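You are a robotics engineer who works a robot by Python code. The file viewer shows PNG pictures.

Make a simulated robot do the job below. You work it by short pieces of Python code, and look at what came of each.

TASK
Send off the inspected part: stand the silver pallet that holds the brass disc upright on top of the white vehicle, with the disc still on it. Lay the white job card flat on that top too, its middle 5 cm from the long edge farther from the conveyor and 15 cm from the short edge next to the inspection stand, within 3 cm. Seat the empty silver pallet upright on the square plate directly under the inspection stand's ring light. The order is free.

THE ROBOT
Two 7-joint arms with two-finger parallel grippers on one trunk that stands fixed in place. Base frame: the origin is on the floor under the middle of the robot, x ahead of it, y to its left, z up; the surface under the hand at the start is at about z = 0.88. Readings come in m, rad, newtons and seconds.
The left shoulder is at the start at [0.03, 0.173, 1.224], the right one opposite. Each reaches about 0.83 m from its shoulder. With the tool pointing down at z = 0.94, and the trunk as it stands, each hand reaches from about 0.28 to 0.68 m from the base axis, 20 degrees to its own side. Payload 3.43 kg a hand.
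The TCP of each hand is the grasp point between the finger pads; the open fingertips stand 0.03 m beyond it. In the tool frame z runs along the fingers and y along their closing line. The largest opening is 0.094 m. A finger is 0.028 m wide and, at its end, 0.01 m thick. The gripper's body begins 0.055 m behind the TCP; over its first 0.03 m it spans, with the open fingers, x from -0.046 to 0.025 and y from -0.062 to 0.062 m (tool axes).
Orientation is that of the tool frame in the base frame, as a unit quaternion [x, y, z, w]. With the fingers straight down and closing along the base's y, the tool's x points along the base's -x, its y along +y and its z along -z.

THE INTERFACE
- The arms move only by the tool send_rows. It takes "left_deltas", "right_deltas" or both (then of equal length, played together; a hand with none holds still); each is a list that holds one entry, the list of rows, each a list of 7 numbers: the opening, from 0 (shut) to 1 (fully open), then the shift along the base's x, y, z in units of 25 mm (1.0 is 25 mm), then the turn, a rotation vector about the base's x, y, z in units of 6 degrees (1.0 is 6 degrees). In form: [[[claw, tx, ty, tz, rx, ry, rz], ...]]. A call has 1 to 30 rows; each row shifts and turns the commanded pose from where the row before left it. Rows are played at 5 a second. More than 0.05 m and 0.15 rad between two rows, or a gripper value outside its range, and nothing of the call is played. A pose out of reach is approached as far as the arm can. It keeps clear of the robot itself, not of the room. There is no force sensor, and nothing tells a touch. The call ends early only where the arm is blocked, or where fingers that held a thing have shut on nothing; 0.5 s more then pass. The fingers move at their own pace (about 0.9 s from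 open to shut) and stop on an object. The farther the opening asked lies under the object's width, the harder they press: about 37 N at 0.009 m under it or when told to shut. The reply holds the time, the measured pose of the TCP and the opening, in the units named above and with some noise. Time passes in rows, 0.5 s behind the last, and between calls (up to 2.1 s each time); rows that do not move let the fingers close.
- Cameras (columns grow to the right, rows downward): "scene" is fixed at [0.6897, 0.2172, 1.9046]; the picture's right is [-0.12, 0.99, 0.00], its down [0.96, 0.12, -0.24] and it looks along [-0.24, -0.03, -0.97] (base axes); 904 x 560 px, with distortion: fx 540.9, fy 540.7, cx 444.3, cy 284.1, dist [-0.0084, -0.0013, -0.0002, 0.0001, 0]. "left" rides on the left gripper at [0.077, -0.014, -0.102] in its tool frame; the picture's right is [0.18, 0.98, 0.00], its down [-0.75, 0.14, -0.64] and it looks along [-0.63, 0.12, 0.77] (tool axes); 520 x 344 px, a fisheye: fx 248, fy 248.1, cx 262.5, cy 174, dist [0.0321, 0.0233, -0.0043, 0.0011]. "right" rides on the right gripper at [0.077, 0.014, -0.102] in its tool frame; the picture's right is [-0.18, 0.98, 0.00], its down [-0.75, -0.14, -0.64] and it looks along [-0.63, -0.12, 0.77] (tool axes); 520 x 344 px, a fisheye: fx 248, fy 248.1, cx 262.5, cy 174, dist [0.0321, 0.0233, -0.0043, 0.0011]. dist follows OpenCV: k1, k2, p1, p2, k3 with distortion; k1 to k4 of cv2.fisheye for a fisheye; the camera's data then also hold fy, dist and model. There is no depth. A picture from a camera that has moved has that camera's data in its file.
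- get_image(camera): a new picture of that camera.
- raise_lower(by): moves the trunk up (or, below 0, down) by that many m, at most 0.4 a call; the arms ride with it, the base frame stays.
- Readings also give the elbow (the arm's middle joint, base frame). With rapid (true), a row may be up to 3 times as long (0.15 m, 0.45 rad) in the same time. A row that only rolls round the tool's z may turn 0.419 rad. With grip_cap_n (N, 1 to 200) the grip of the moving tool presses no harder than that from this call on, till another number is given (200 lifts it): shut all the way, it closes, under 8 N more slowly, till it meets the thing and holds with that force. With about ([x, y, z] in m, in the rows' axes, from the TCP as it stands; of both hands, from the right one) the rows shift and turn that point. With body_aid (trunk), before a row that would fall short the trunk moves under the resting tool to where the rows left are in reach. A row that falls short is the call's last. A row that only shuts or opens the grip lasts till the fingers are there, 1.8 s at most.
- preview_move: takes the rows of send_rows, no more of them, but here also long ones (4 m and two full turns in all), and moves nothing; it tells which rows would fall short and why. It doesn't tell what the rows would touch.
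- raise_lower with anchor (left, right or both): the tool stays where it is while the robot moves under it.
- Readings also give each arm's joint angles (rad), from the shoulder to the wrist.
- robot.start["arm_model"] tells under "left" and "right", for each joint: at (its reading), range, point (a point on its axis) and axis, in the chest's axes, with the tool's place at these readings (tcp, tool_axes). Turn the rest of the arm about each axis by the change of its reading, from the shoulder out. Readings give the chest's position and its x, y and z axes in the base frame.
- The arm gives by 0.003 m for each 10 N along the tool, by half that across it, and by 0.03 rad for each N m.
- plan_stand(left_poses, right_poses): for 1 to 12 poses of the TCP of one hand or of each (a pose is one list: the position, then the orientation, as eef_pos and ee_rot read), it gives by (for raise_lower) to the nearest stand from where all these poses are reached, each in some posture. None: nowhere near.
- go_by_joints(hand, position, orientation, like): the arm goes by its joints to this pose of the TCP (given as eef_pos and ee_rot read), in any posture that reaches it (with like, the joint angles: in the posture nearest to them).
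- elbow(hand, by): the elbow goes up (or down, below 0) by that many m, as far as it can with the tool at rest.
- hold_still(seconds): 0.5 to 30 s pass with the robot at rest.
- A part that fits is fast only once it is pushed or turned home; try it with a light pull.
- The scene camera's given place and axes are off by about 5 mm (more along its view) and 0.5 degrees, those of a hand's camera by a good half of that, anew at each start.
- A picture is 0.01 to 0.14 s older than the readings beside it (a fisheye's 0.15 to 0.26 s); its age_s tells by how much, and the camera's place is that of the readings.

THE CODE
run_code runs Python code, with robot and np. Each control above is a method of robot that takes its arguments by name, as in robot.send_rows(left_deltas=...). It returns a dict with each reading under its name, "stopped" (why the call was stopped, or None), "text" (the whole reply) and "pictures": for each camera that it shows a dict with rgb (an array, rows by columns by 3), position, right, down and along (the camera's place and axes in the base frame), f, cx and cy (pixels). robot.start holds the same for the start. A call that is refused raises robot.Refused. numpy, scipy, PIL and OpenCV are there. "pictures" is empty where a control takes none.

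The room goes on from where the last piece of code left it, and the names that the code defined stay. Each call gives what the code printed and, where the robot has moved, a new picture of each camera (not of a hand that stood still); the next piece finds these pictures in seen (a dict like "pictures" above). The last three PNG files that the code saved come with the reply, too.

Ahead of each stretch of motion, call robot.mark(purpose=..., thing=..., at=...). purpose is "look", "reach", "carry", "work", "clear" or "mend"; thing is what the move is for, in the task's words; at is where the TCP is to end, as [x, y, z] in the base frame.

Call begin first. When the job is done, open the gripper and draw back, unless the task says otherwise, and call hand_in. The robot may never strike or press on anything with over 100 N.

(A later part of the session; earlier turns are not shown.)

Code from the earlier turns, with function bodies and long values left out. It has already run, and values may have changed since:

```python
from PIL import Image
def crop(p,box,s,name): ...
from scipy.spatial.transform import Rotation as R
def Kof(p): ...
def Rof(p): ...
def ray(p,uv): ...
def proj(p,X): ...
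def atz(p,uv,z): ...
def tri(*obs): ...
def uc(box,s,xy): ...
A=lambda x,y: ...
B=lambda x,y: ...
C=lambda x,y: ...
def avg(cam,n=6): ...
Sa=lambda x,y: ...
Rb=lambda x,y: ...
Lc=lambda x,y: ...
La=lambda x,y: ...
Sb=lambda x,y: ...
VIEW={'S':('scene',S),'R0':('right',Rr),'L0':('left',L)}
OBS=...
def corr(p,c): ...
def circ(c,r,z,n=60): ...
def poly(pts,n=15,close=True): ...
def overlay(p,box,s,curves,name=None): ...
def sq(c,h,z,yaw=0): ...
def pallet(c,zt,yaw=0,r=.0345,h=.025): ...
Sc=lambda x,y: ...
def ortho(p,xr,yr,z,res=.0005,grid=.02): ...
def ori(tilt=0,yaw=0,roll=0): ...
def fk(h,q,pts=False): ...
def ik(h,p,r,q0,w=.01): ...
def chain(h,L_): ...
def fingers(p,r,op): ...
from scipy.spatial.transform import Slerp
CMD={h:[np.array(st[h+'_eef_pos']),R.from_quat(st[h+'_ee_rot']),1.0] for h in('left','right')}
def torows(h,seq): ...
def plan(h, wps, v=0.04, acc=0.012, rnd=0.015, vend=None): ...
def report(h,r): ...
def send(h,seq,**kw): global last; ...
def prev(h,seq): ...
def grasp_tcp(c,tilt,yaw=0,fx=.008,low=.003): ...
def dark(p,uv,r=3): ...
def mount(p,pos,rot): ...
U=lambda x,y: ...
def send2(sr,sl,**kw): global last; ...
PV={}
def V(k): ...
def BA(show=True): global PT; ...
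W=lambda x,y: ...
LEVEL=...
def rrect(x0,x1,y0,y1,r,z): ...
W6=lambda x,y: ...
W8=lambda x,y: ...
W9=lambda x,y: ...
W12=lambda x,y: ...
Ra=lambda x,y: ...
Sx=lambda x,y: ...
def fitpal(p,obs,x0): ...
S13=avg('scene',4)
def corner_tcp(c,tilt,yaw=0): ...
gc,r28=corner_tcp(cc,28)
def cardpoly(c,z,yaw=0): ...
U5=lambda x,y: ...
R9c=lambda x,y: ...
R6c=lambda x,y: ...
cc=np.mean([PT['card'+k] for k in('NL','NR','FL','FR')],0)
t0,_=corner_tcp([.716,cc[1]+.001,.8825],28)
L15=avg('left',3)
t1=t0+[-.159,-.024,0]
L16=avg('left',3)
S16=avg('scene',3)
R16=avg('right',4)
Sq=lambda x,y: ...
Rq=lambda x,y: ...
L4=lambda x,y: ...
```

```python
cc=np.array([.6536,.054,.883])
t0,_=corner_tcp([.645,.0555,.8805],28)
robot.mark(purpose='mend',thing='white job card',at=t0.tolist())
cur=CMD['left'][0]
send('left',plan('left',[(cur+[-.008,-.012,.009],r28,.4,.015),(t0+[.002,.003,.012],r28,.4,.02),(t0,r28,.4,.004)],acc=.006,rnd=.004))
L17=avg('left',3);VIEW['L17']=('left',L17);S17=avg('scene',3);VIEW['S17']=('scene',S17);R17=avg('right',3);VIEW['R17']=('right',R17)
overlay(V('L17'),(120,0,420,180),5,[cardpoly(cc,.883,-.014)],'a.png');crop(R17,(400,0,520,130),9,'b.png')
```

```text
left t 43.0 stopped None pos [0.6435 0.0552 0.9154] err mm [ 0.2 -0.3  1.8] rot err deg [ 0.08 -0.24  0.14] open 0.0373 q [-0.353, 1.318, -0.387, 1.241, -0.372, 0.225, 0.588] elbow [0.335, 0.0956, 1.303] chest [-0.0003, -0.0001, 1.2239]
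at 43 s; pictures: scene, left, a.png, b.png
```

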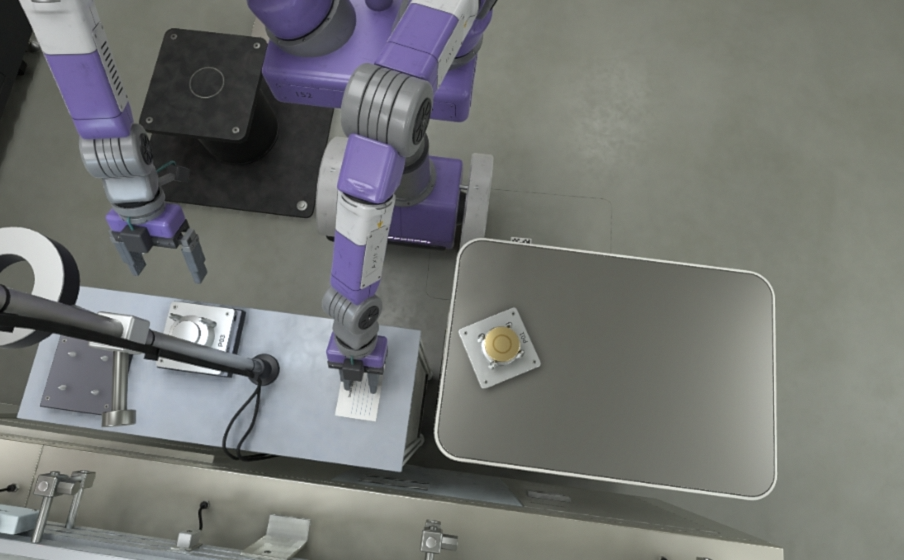

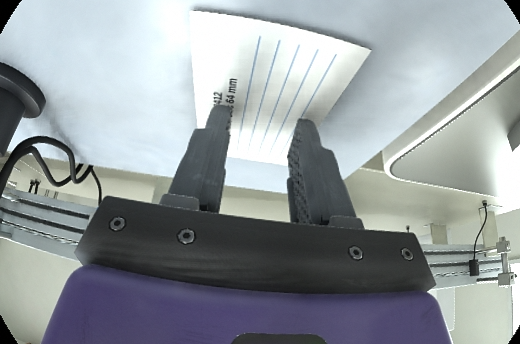

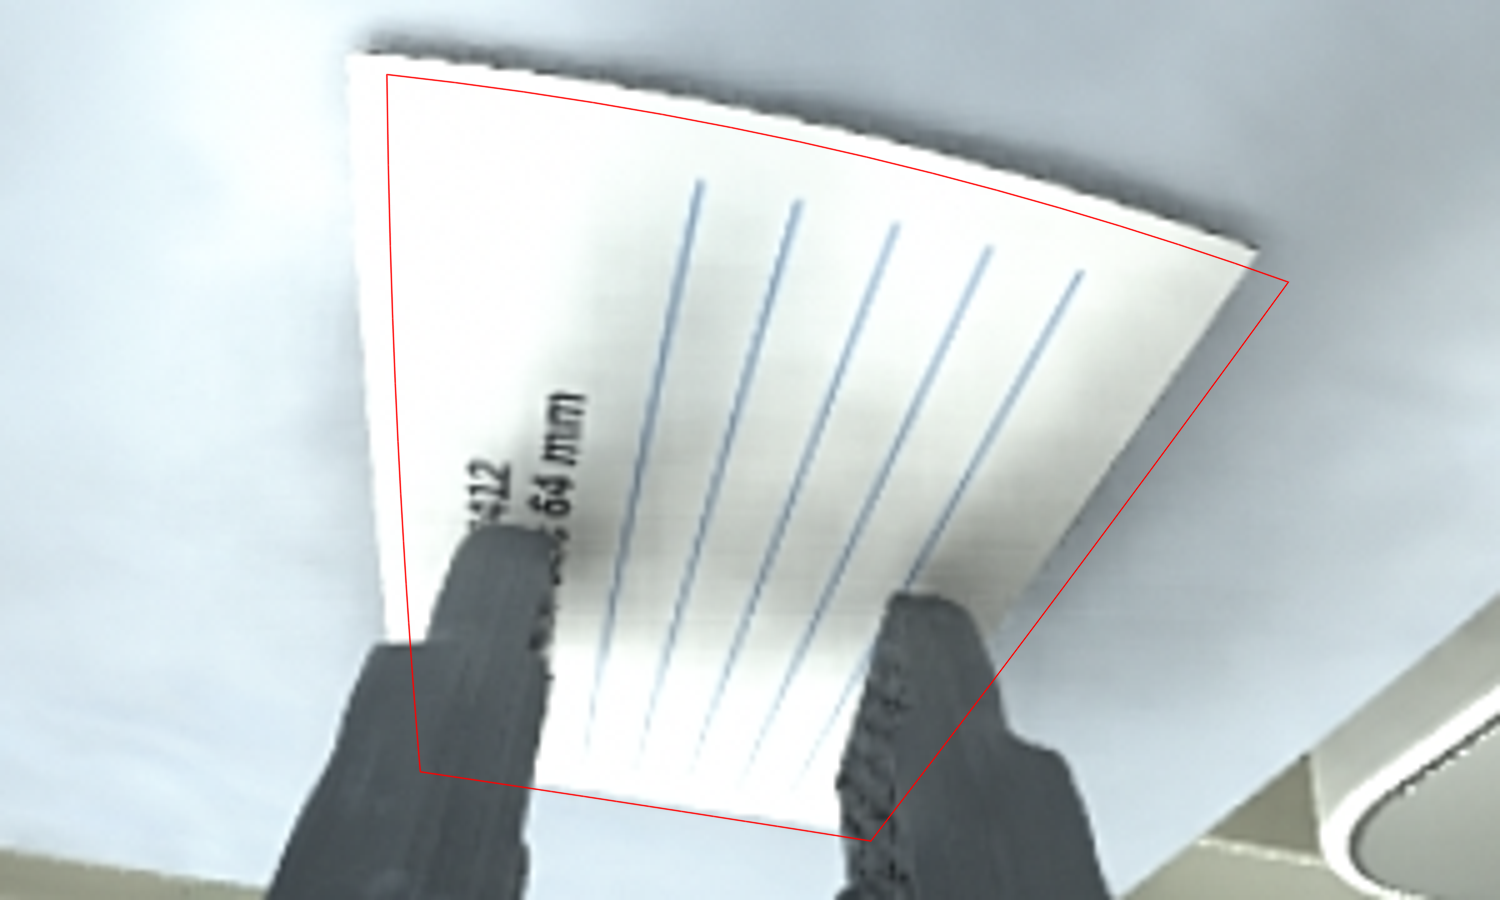

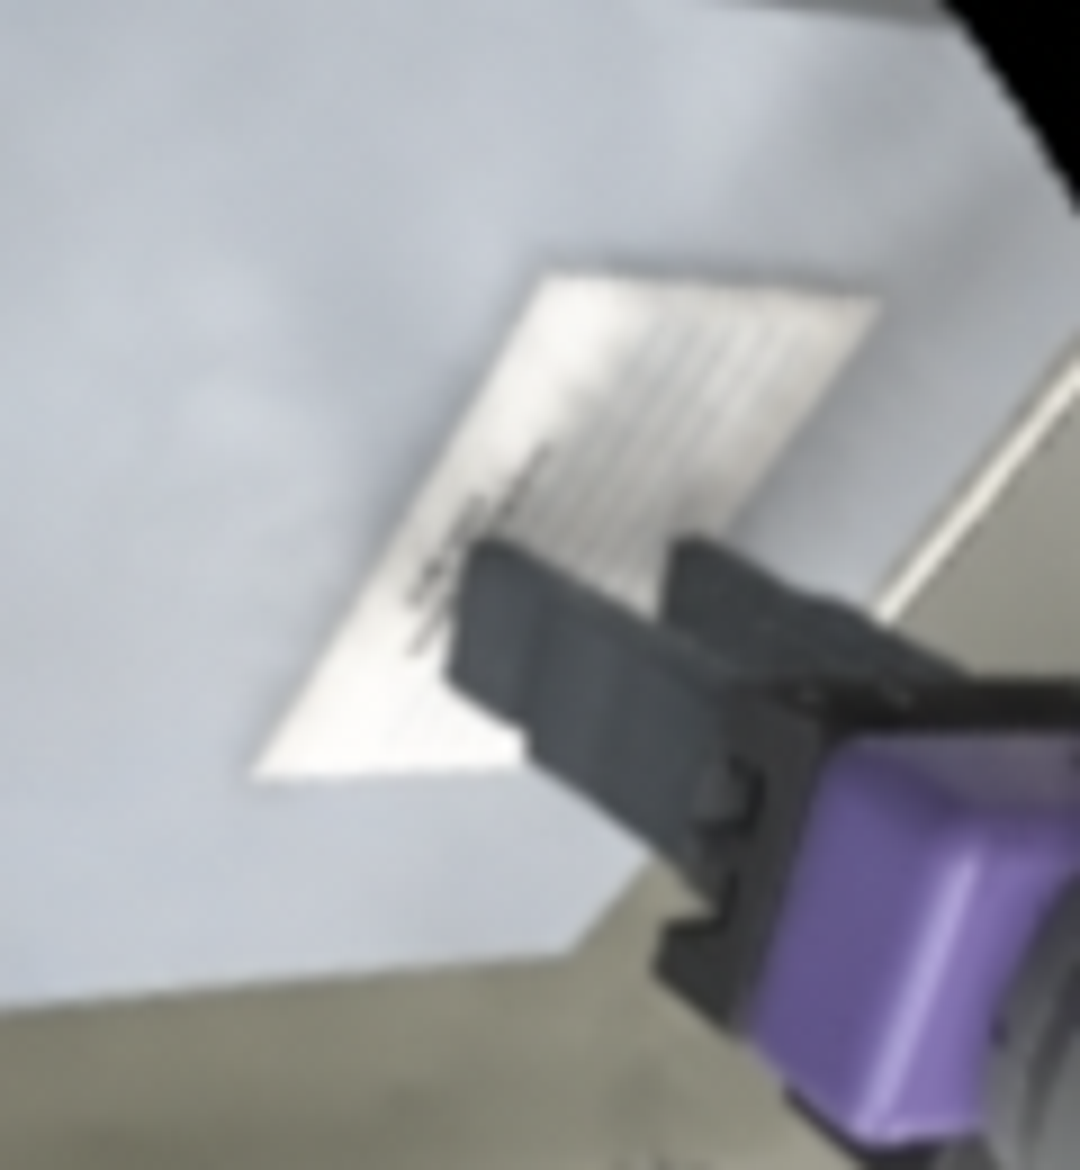

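```python
Lk=lambda x,y:uc((120,0),5,(x,y));Rk=lambda x,y:uc((400,0),9,(x,y))
OBS['k2NR']['L17']=Lk(346,53);OBS['k2NL']={'L17':Lk(1261,251),'R16':Rq(1528,234)};LEVEL.append(['k2NR','k2NL','k2FR'])
BA(['k2']);PV['R17']=PV['R16'];print(PV['L17'])
print('finger -y',tri((V('L17'),L4(885,1180)),(V('R16'),Rk(485,536))),'finger +y',tri((V('L17'),L4(1205,1235)),(V('R16'),Rk(680,535))))
t1=t0+[-.086,0,-.001]
robot.mark(purpose='work',thing='white job card',at=t1.tolist())
send('left',plan('left',[(t0+[-.001,0,-.001],r28,.4),(t0+[-.025,0,-.001],r28,.4)],v=.01,acc=.004))
L18=avg('left',3);VIEW['L18']=('left',L18);S18=avg('scene',3);VIEW['S18']=('scene',S18);R18=avg('right',3)
overlay(V('L18'),(120,0,420,180),5,[],'a.png');crop(R18,(400,0,520,130),9,'b.png')
```

```text
k2NR [0.5896 0.0151 0.8825] {'L17': [0.1, 0.0], 'R16': [0.0, -0.0], 'S16': [-0.7, -0.2]}
k2FR [0.7171 0.0145 0.8825] {'L16': [-0.1, -0.0], 'R16': [0.2, -0.0], 'S16': [-0.1, 0.1]}
k2NL [0.5903 0.091  0.8826] {'L17': [0.0, 0.1], 'R16': [-0.2, -0.4]}
{'scene': array([ 0.0017,  0.0005,  0.0008, -0.0044, -0.0047, -0.0015]), 'right': array([-0.0002, -0.0005, -0.005 , -0.0005,  0.0033,  0.004 ]), 'left': array([-0.0004,  0.0018,  0.0045, -0.002 , -0.0011, -0.0008])}
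[ 0.0009  0.0006  0.0005 -0.0008  0.0007  0.0007]
finger -y (array([0.6447, 0.0303, 0.8862]), [0.0002, 0.0002]) finger +y (array([0.6443, 0.0756, 0.8867]), [0.0001, 0.0001])
left t 44.5 stopped None pos [0.6195 0.056  0.916 ] err mm [1.2 0.5 3.4] rot err deg [-0.03 -0.35  0.11] open 0.0373 q [-0.417, 1.281, -0.443, 1.388, -0.361, 0.133, 0.628] elbow [0.3283, 0.0867, 1.3227] chest [-0.0003, -0.0002, 1.2238]
at 44 s; pictures: scene, left, a.png, b.png
```

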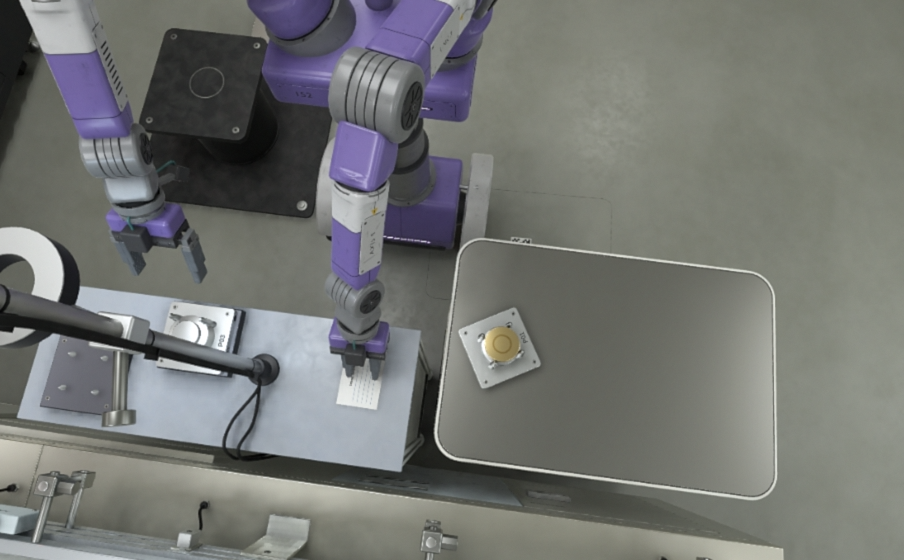

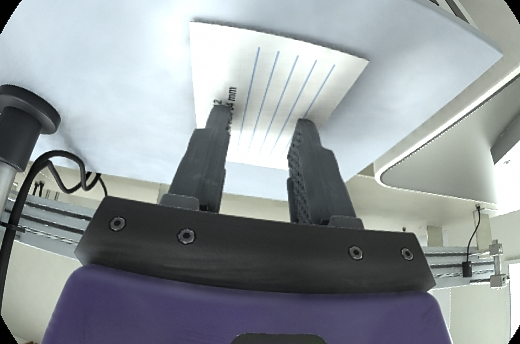

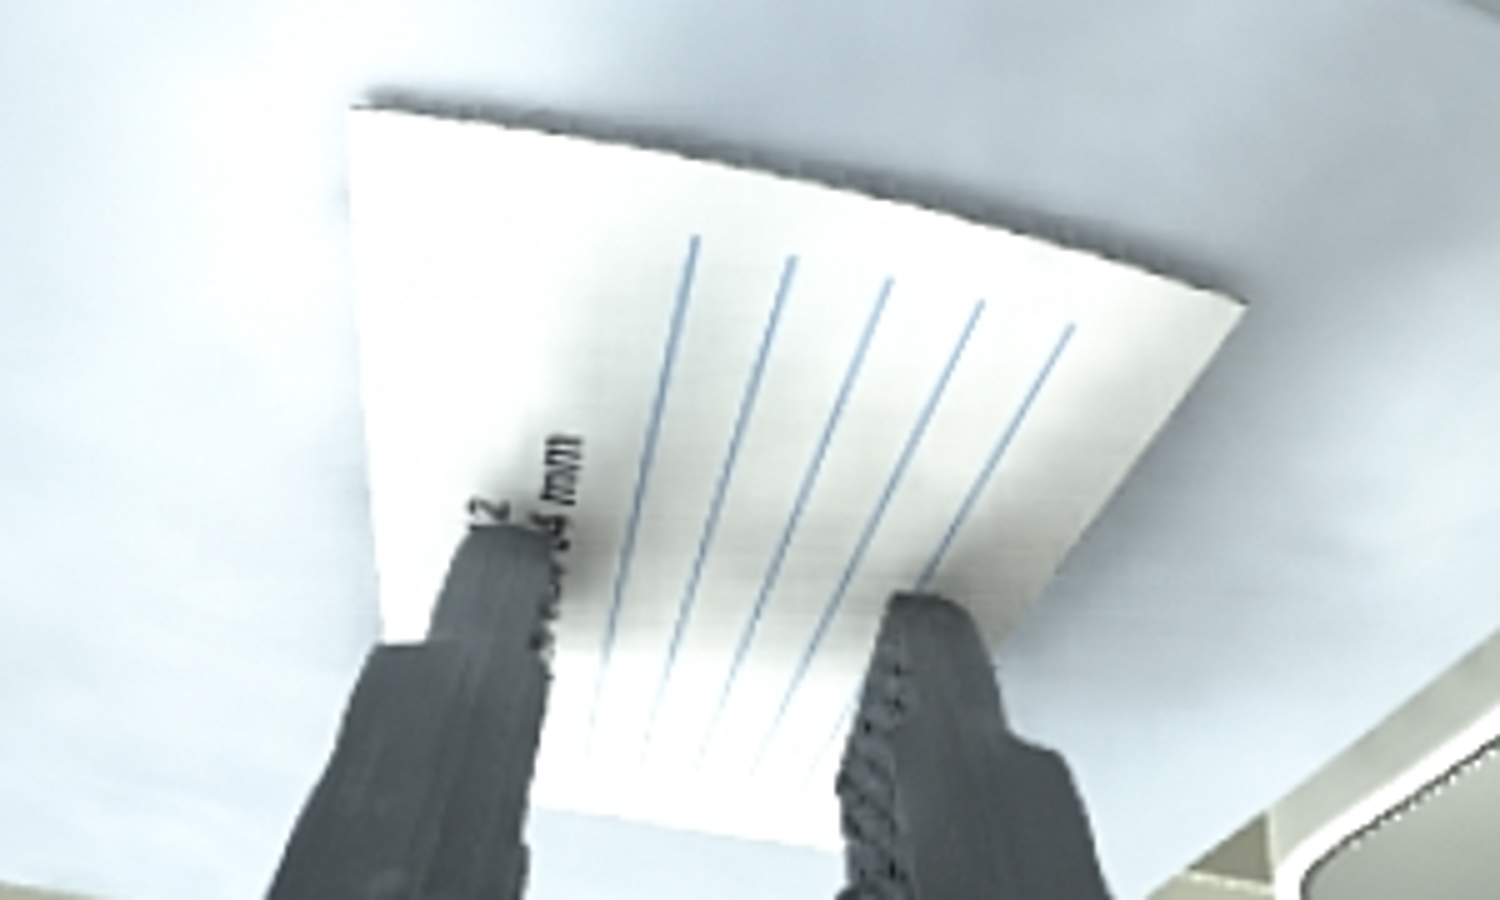

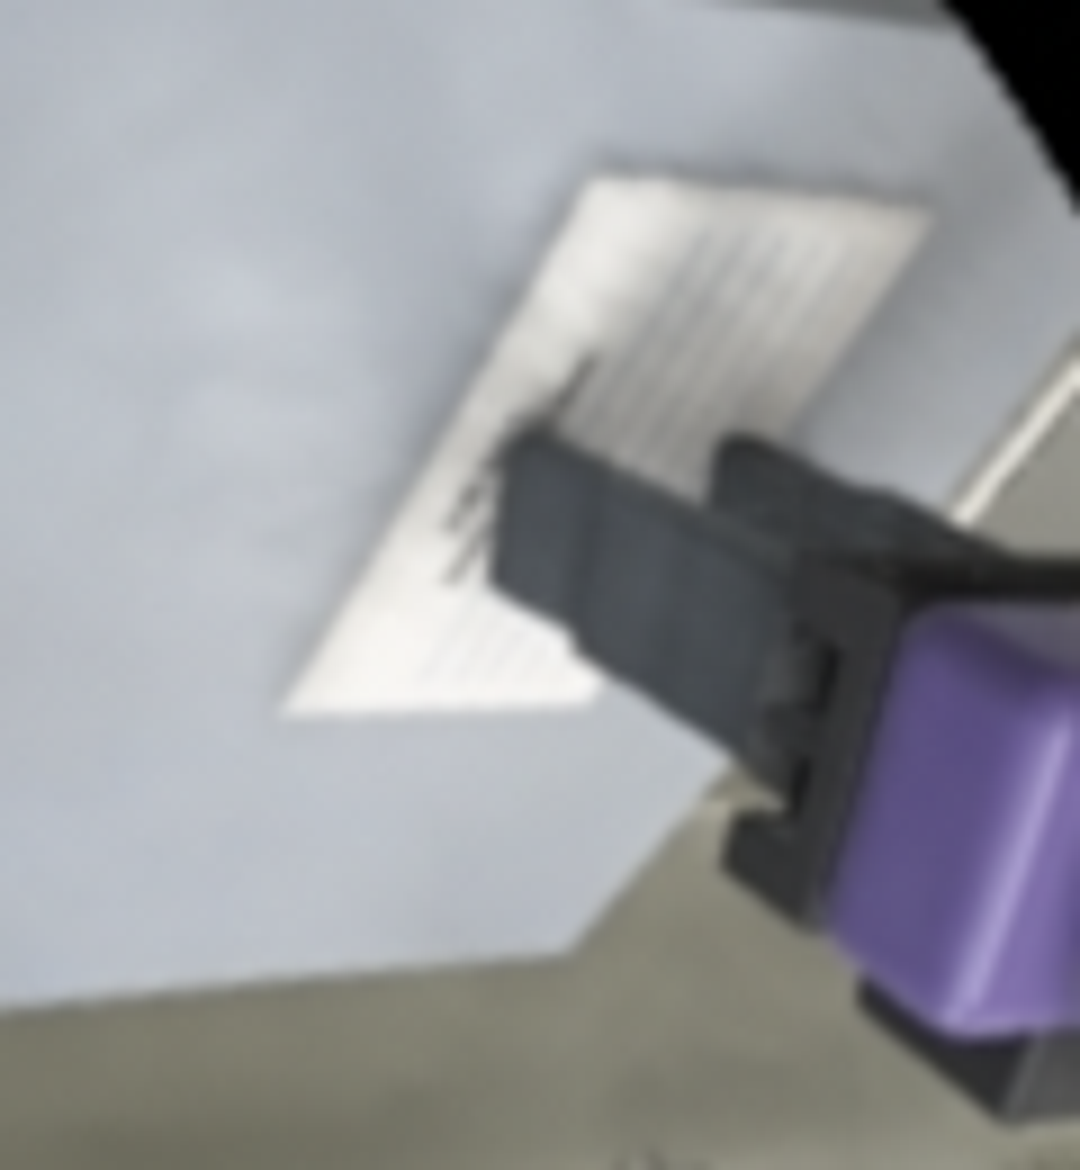

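```python
print(np.array([atz(V('R16'),Rk(*u),.8826) for u in[(590,177),(933,211),(277,716)]]))
t1=CMD['left'][0]+[-.068,0,0]
robot.mark(purpose='work',thing='white job card',at=t1.tolist())
send('left',plan('left',[(t1,r28,.4)],v=.011,acc=.004))
L19=avg('left',3);VIEW['L19']=('left',L19);S19=avg('scene',3);VIEW['S19']=('scene',S19);R19=avg('right',3)
overlay(V('L19'),(120,0,420,180),5,[],'a.png');crop(R19,(400,0,520,130),9,'b.png');crop(S19,(315,290,435,410),9,'c.png')
```

```text
[[0.5705 0.0141 0.8826]
 [0.5716 0.0894 0.8826]
 [0.6974 0.0117 0.8826]]
left t 46.5 stopped None pos [0.5486 0.0551 0.9163] err mm [-1.7 -0.4  3.7] rot err deg [ 0.06 -0.13  0.25] open 0.0373 q [-0.59, 1.225, -0.569, 1.724, -0.298, -0.086, 0.684] elbow [0.3012, 0.0503, 1.3541] chest [-0.0003, -0.0001, 1.2238]
at 46 s; pictures: scene, left, a.png, b.png, c.png
```

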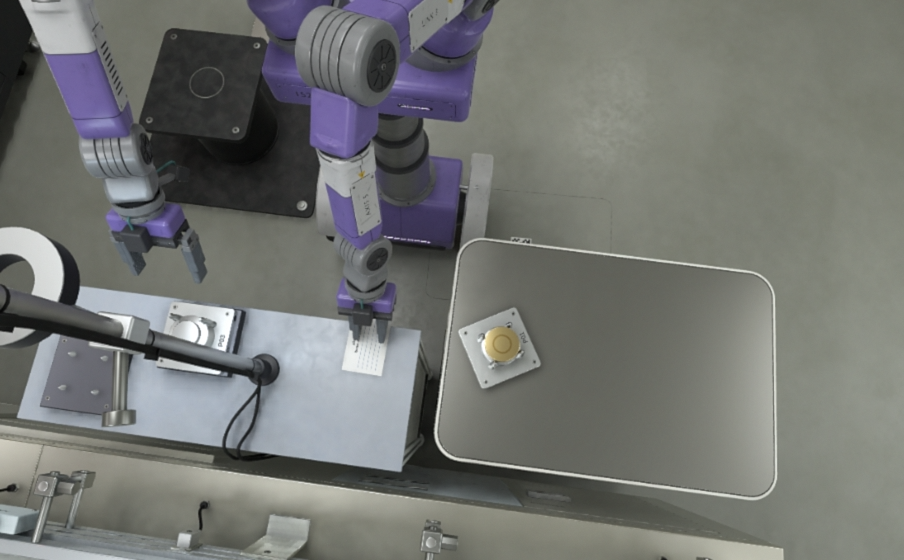

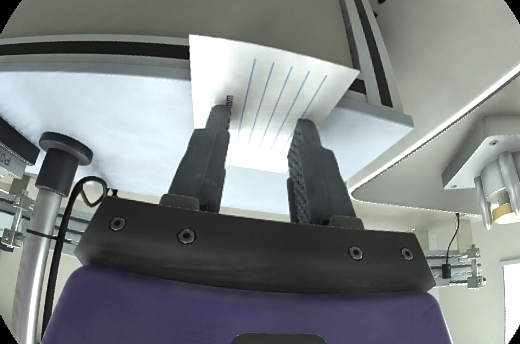

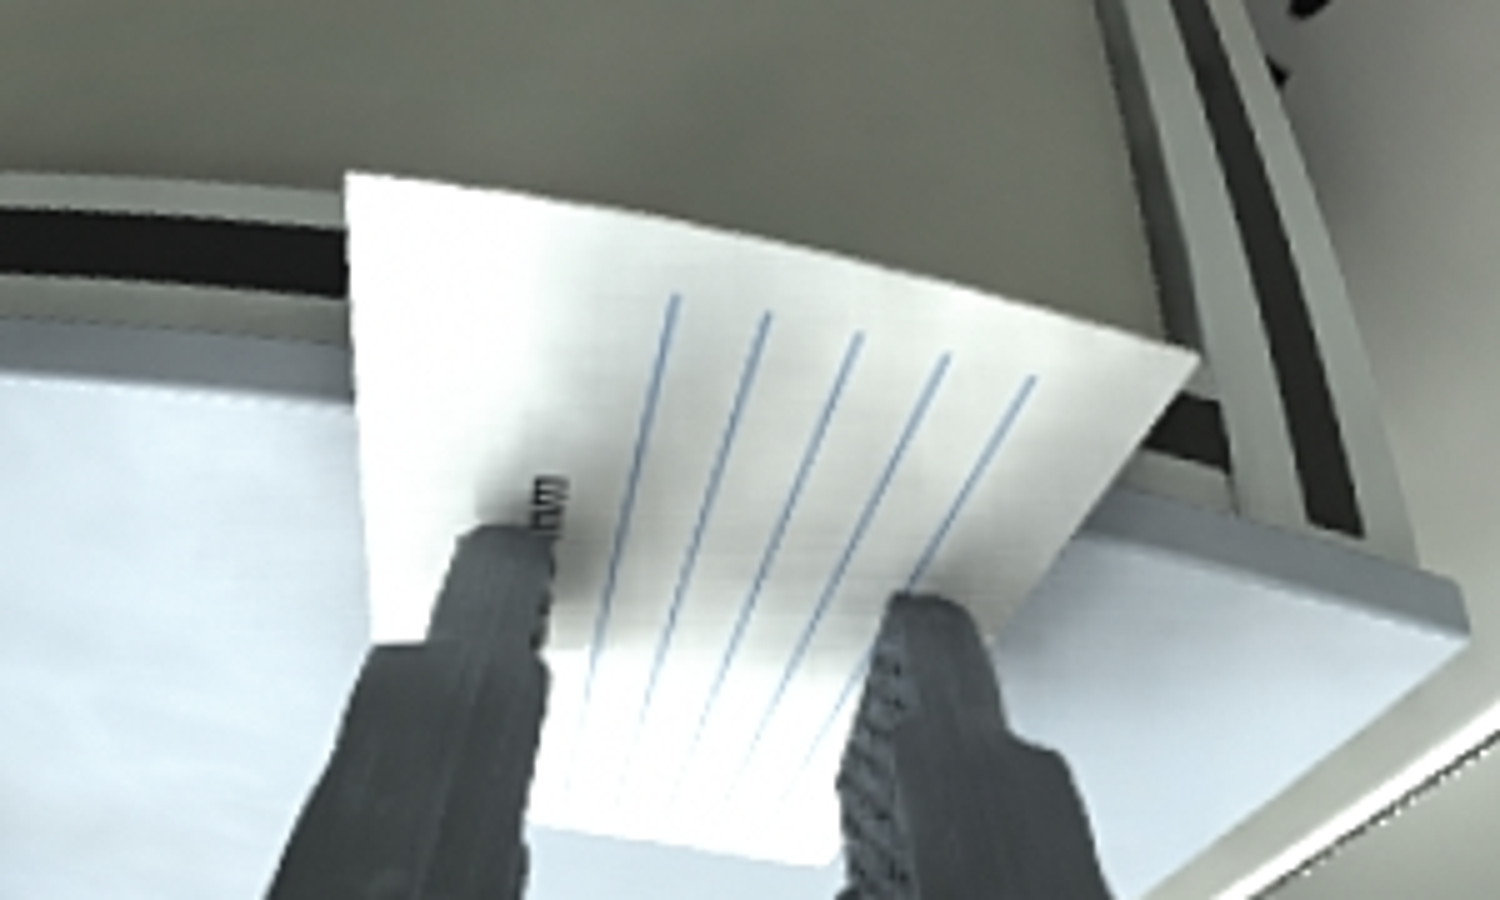

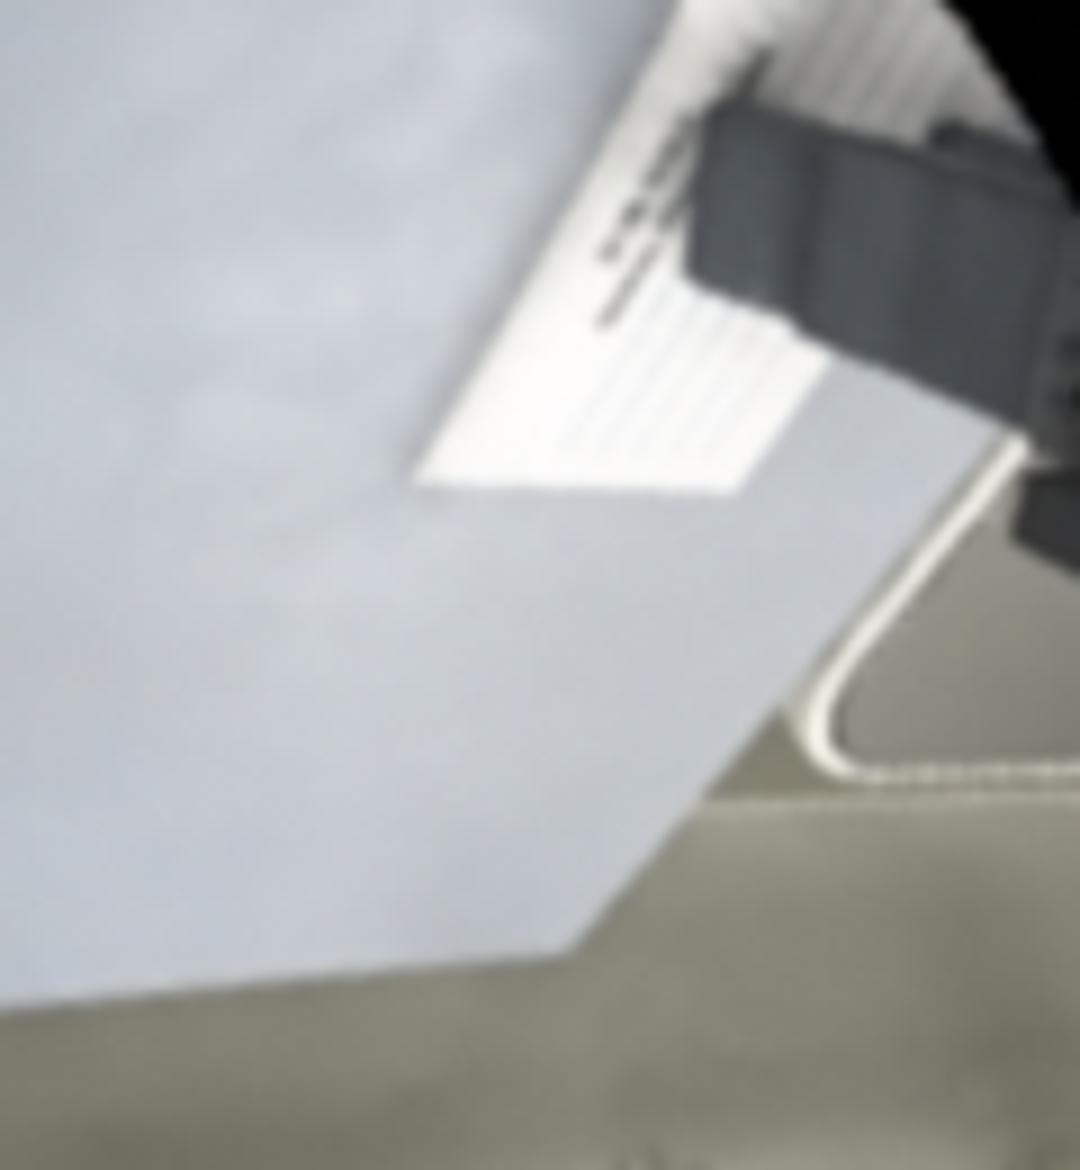

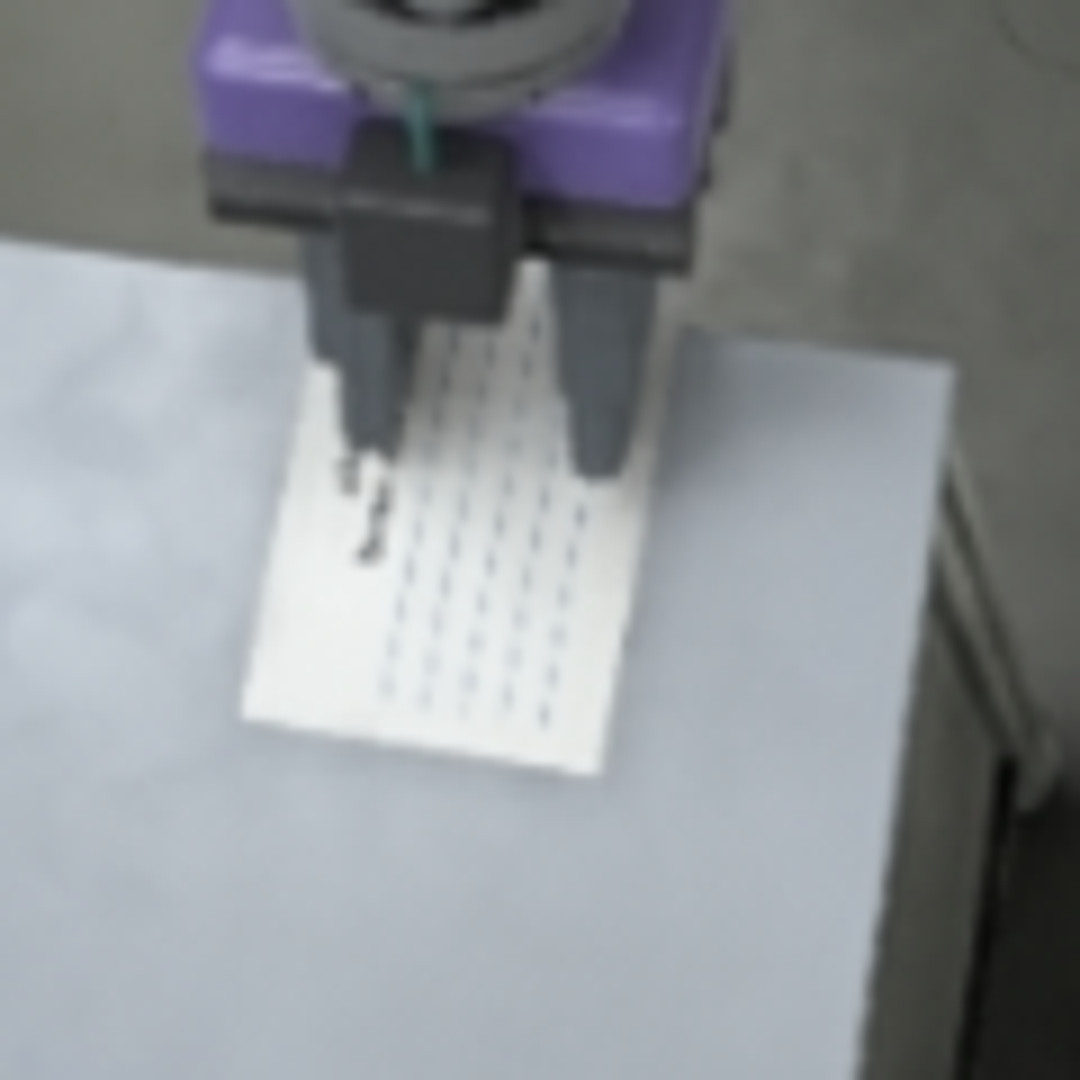

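```python
Sk=lambda x,y:uc((315,290),9,(x,y))
OBS['tblNL']['L19']=Lk(1470,640)
OBS['k3FL']={'S19':Sk(601,776),'R16':Rk(737,495),'L19':Lk(826,868)};OBS['k3FR']={'S19':Sk(240,717),'R16':Rk(410,484)}
BA(['k3'])
FL,FR=PT['k3FL'],PT['k3FR'];ey=(FL-FR)/np.linalg.norm(FL-FR);yaw=np.arctan2(-ey[0],ey[1]);print('yaw',np.degrees(yaw))
for z in(.883,.881,.879):print(z,atz(V('L19'),Lk(345,173),z),atz(V('L19'),Lk(1200,356),z))
def handpts(p,r,op):
    g=op*.047;o=[]
    for s in(-1,1):
        for z in np.linspace(-.055,.03,9):
            for x in(-.015,.015):
                for y in(g,g+(.012 if z>.01 else .018)):o.append([x,s*y,z])
        for z in(-.055,-.09,-.13):
            for x in(-.046,.025):o.append([x,s*.062,z])
    o+=[[.1,-.014,-.09],[.1,-.04,-.1],[.1,.01,-.1]]
    return p+r.apply(o)
def boxd(P,lo,hi): return np.linalg.norm(np.maximum(0,np.maximum(np.array(lo)-P,P-np.array(hi))),axis=1).min()
rh=ori(90,0,-90);sl_=Slerp([0,1],R.concatenate([r28,rh]))
tip=lambda F,r:np.array(F)-r.apply([0,0,.03])
yc=.0495
seq=plan('left',[(t1+[0,0,.02],r28,.4,.02),(tip([.535,yc,.945],sl_(.3)),sl_(.3),.4),(tip([.482,yc,.925],sl_(.7)),sl_(.7),.4),(tip([.482,yc,.882],rh),rh,.4)],v=.045,rnd=.02)
for p,r,o in seq:
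    H=handpts(p,r,o);print(p,round(boxd(H,[.503,.01,.88],[.64,.09,.886]),3),round(boxd(H,[.54,-.57,0],[.8,.15,.88]),3),round(boxd(H,[.33,.2,0],[.77,.84,.855]),3))
print(np.abs(np.linalg.norm(np.array(torows('left',seq))[:,4:],axis=1)).max()*np.radians(6));prev('left',seq)
```

```text
k3FL [0.6364 0.0885 0.8831] {'L19': [0.0, 0.1], 'R16': [0.3, -0.3], 'S19': [-0.4, 0.3]}
k3FR [0.6342 0.0118 0.883 ] {'R16': [0.4, -0.3], 'S19': [-0.5, 0.4]}
{'scene': array([ 0.0017,  0.0005,  0.0009, -0.0044, -0.0048, -0.0015]), 'right': array([-0.0002, -0.0003, -0.0052, -0.0003,  0.0036,  0.0038]), 'left': array([-0.0003,  0.0017,  0.0043, -0.0022, -0.001 , -0.001 ])}
yaw -1.6539217049246844
0.883 [0.5068 0.0156 0.883 ] [0.5083 0.0912 0.883 ]
0.881 [0.5084 0.0149 0.881 ] [0.5099 0.0924 0.881 ]
0.879 [0.51   0.0143 0.879 ] [0.5116 0.0935 0.879 ]
[0.5503 0.0555 0.9185] 0.0 0.005 0.118
[0.5494 0.0555 0.9323] 0.013 0.019 0.122
[0.5442 0.0554 0.9382] 0.017 0.023 0.126
[0.5364 0.0554 0.9453] 0.021 0.027 0.13
[0.5275 0.0553 0.9534] 0.027 0.035 0.136
[0.5186 0.0552 0.9604] 0.032 0.042 0.139
[0.5087 0.0552 0.9617] 0.032 0.046 0.136
[0.4979 0.0551 0.9571] 0.027 0.048 0.13
[0.4869 0.0551 0.9513] 0.022 0.051 0.123
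[0.4759 0.0551 0.9455] 0.021 0.053 0.109
[0.465  0.0551 0.9396] 0.025 0.057 0.097
[0.4568 0.0548 0.9319] 0.025 0.06 0.087
[0.4535 0.0538 0.9212] 0.023 0.06 0.08
[0.453  0.0524 0.9086] 0.021 0.058 0.078
[0.4525 0.0511 0.897 ] 0.021 0.058 0.087
[0.4522 0.0502 0.8887] 0.023 0.058 0.097
[0.4521 0.0497 0.8837] 0.026 0.058 0.103
[0.452  0.0495 0.882 ] 0.026 0.058 0.105
0.13430373751081065
18 every row is in reach
at 46 s; pictures: scene
```

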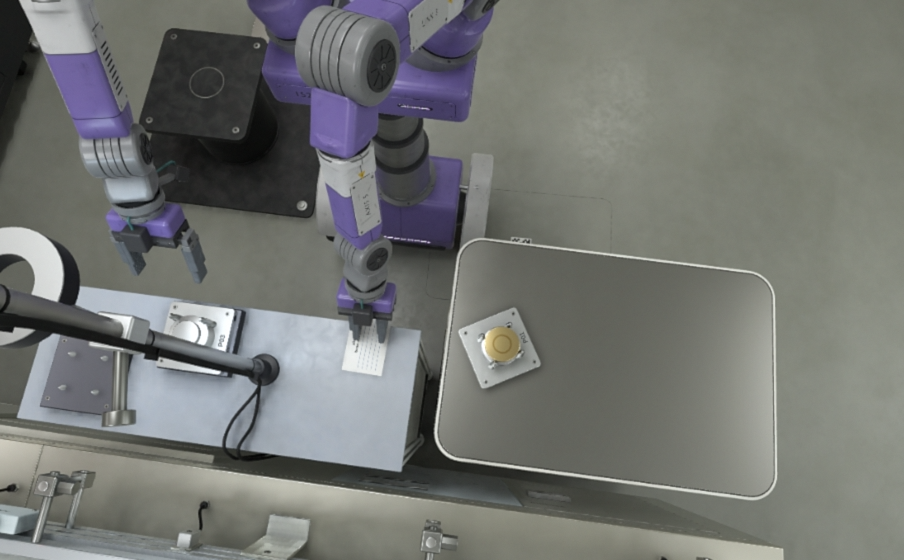

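```python
yc=.053
seq=plan('left',[(t1+[0,0,.02],r28,.4,.015),(tip([.535,yc,.945],sl_(.3)),sl_(.3),.4),(tip([.482,yc,.925],sl_(.7)),sl_(.7),.4),(tip([.485,yc,.882],rh),rh,.4)],v=.045,rnd=.02)
robot.mark(purpose='reach',thing='white job card',at=[.503,yc,.882])
send('left',seq)
L20=avg('left',3);VIEW['L20']=('left',L20);S20=avg('scene',3);VIEW['S20']=('scene',S20)
cc=np.array([.5715,.0517,.883])
overlay(V('L20'),(120,0,420,220),5,[cardpoly(cc,.883,-.027)],'a.png');overlay(V('S20'),(300,250,440,390),8,[cardpoly(cc,.883,-.027)],'b.png')
```

```text
left t 50.7 stopped None pos [0.4554 0.0514 0.8824] err mm [ 0.4 -1.6  0.4] rot err deg [-0.06 -0.06  0.29] open 0.0373 q [-0.122, 1.709, -0.091, 1.878, 0.15, -2.002, 1.375] elbow [0.3397, 0.1118, 1.161] chest [-0.0001, -0.0001, 1.2238]
at 51 s; pictures: scene, left, a.png, b.png
```

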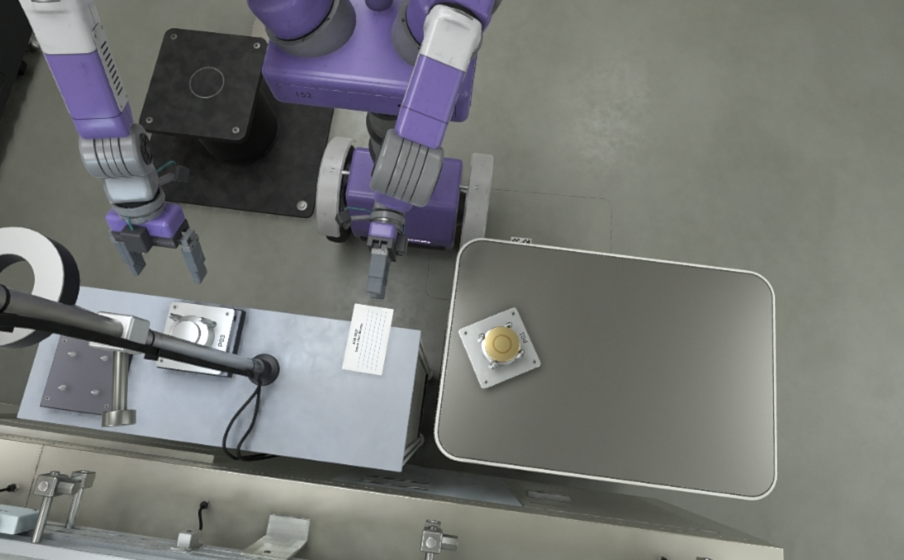

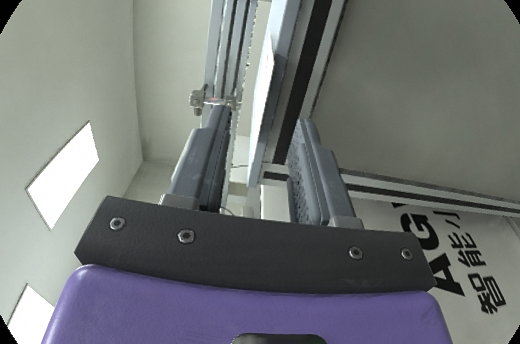

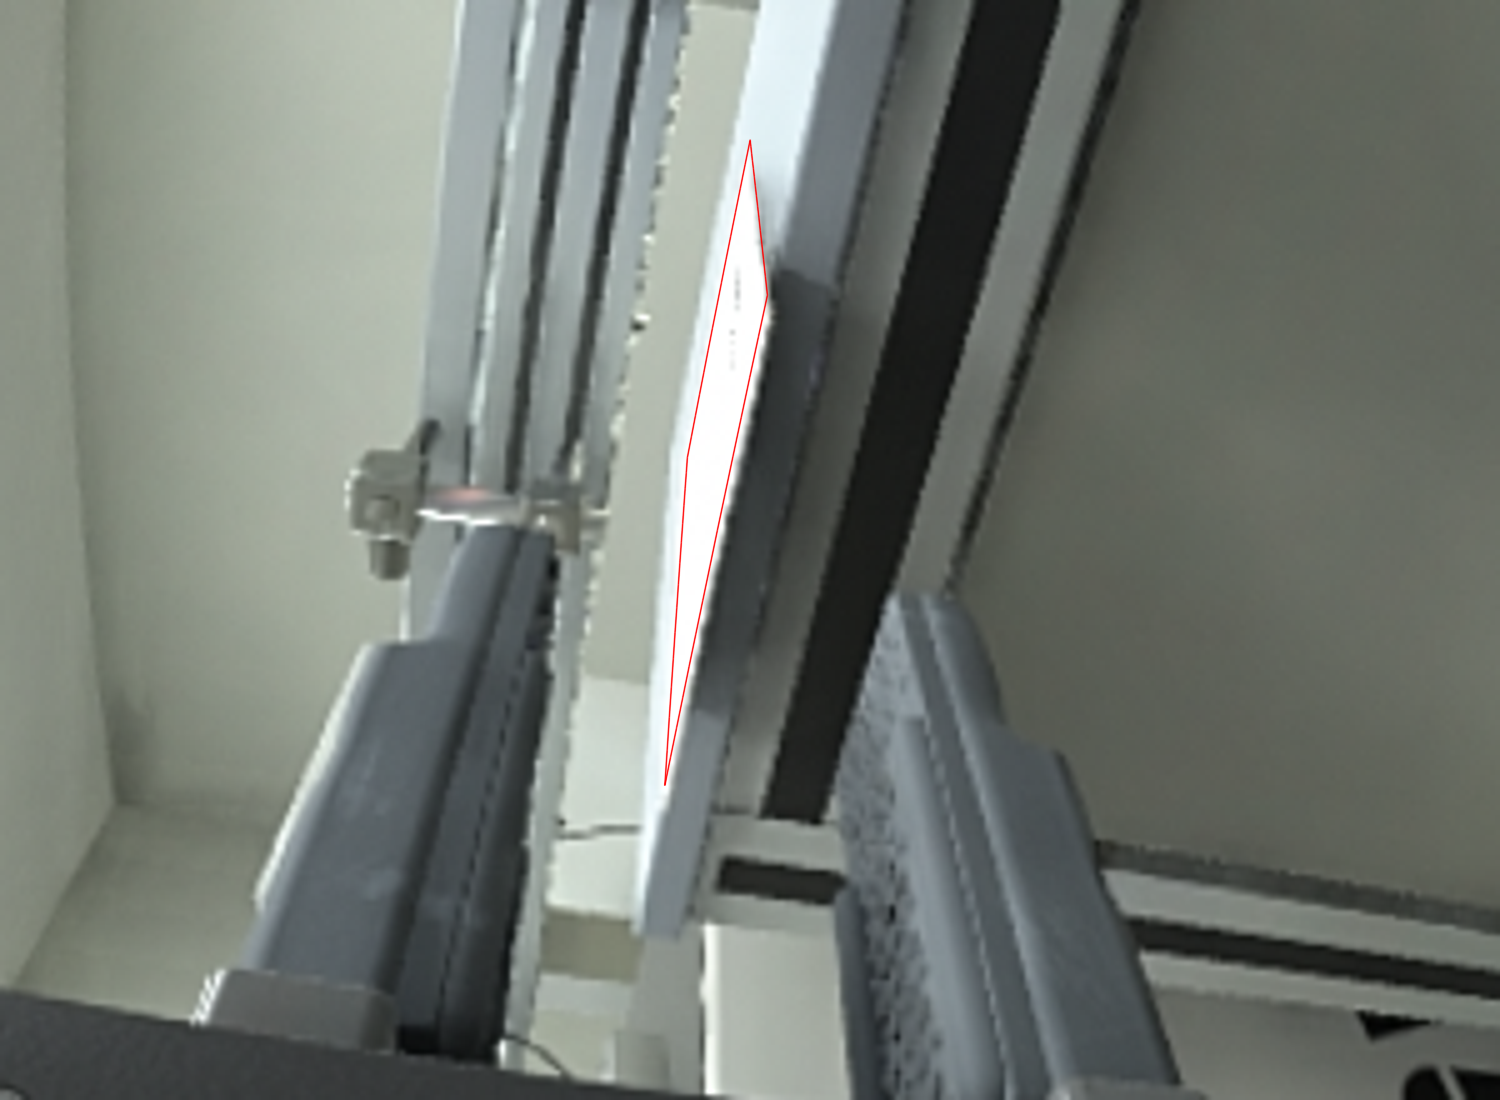

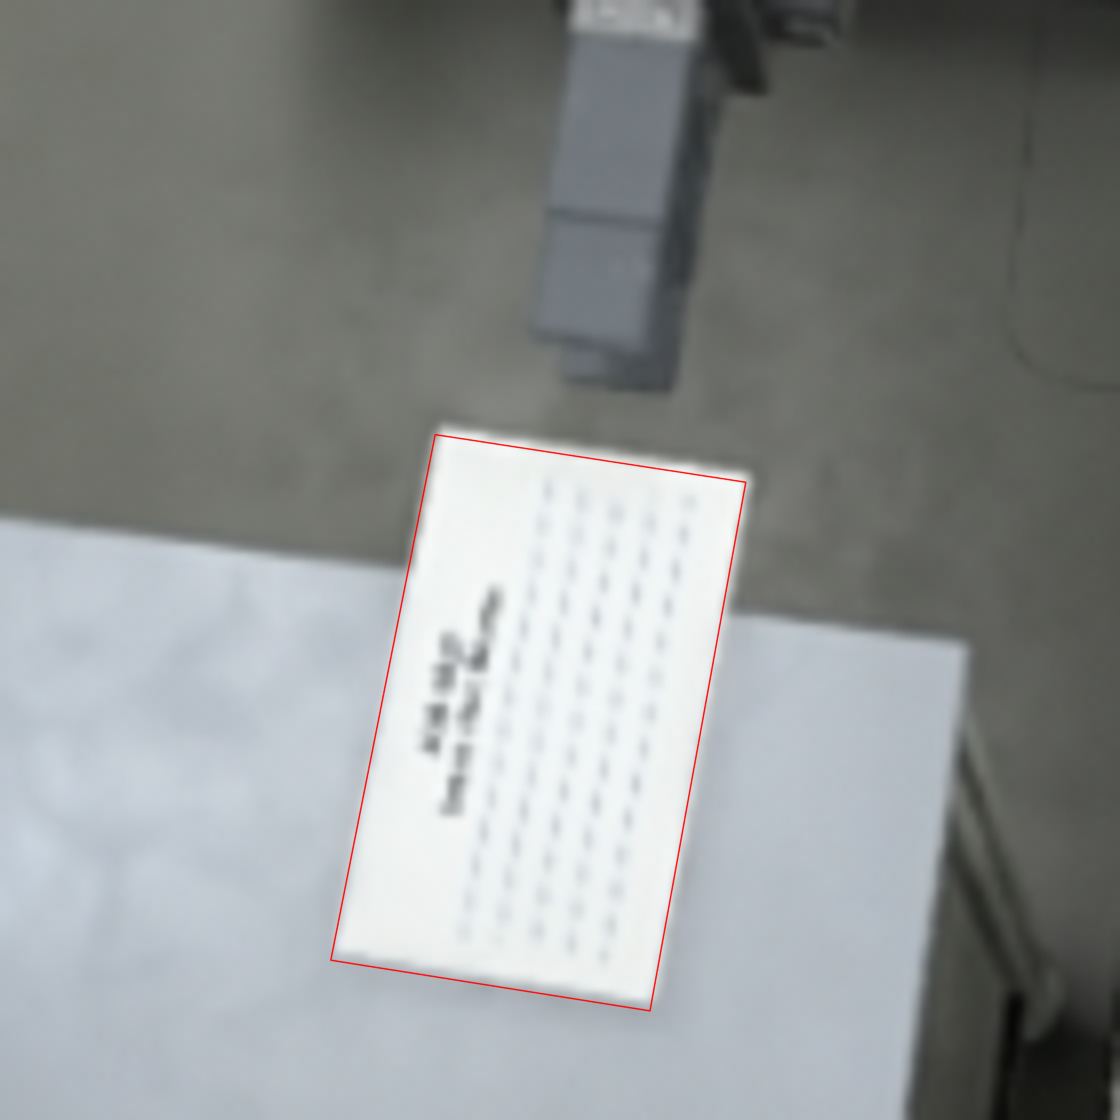

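```python
gp=np.array([.502,.054,.8825])
robot.mark(purpose='reach',thing='white job card',at=gp.tolist())
send('left',plan('left',[(gp,rh,.25)],v=.015,acc=.006)+[(gp,rh,0)],grip_cap_n=12)
L21=avg('left',3);VIEW['L21']=('left',L21);S21=avg('scene',3);VIEW['S21']=('scene',S21)
cc=np.array([.570,.0517,.883])
overlay(V('L21'),(120,0,420,220),5,[cardpoly(cc,.883,-.027)],'a.png');overlay(V('S21'),(300,250,440,390),8,[cardpoly(cc,.883,-.027)],'b.png')
```

```text
left t 53.7 stopped None pos [0.502  0.0548 0.8839] err mm [0.  0.8 1.4] rot err deg [-0.   -0.    0.23] open 0.0015 q [-0.127, 1.672, -0.115, 1.766, 0.148, -1.848, 1.377] elbow [0.3448, 0.1162, 1.1722] chest [-0.0001, -0.0001, 1.2243]
at 54 s; pictures: scene, left, a.png, b.png
```

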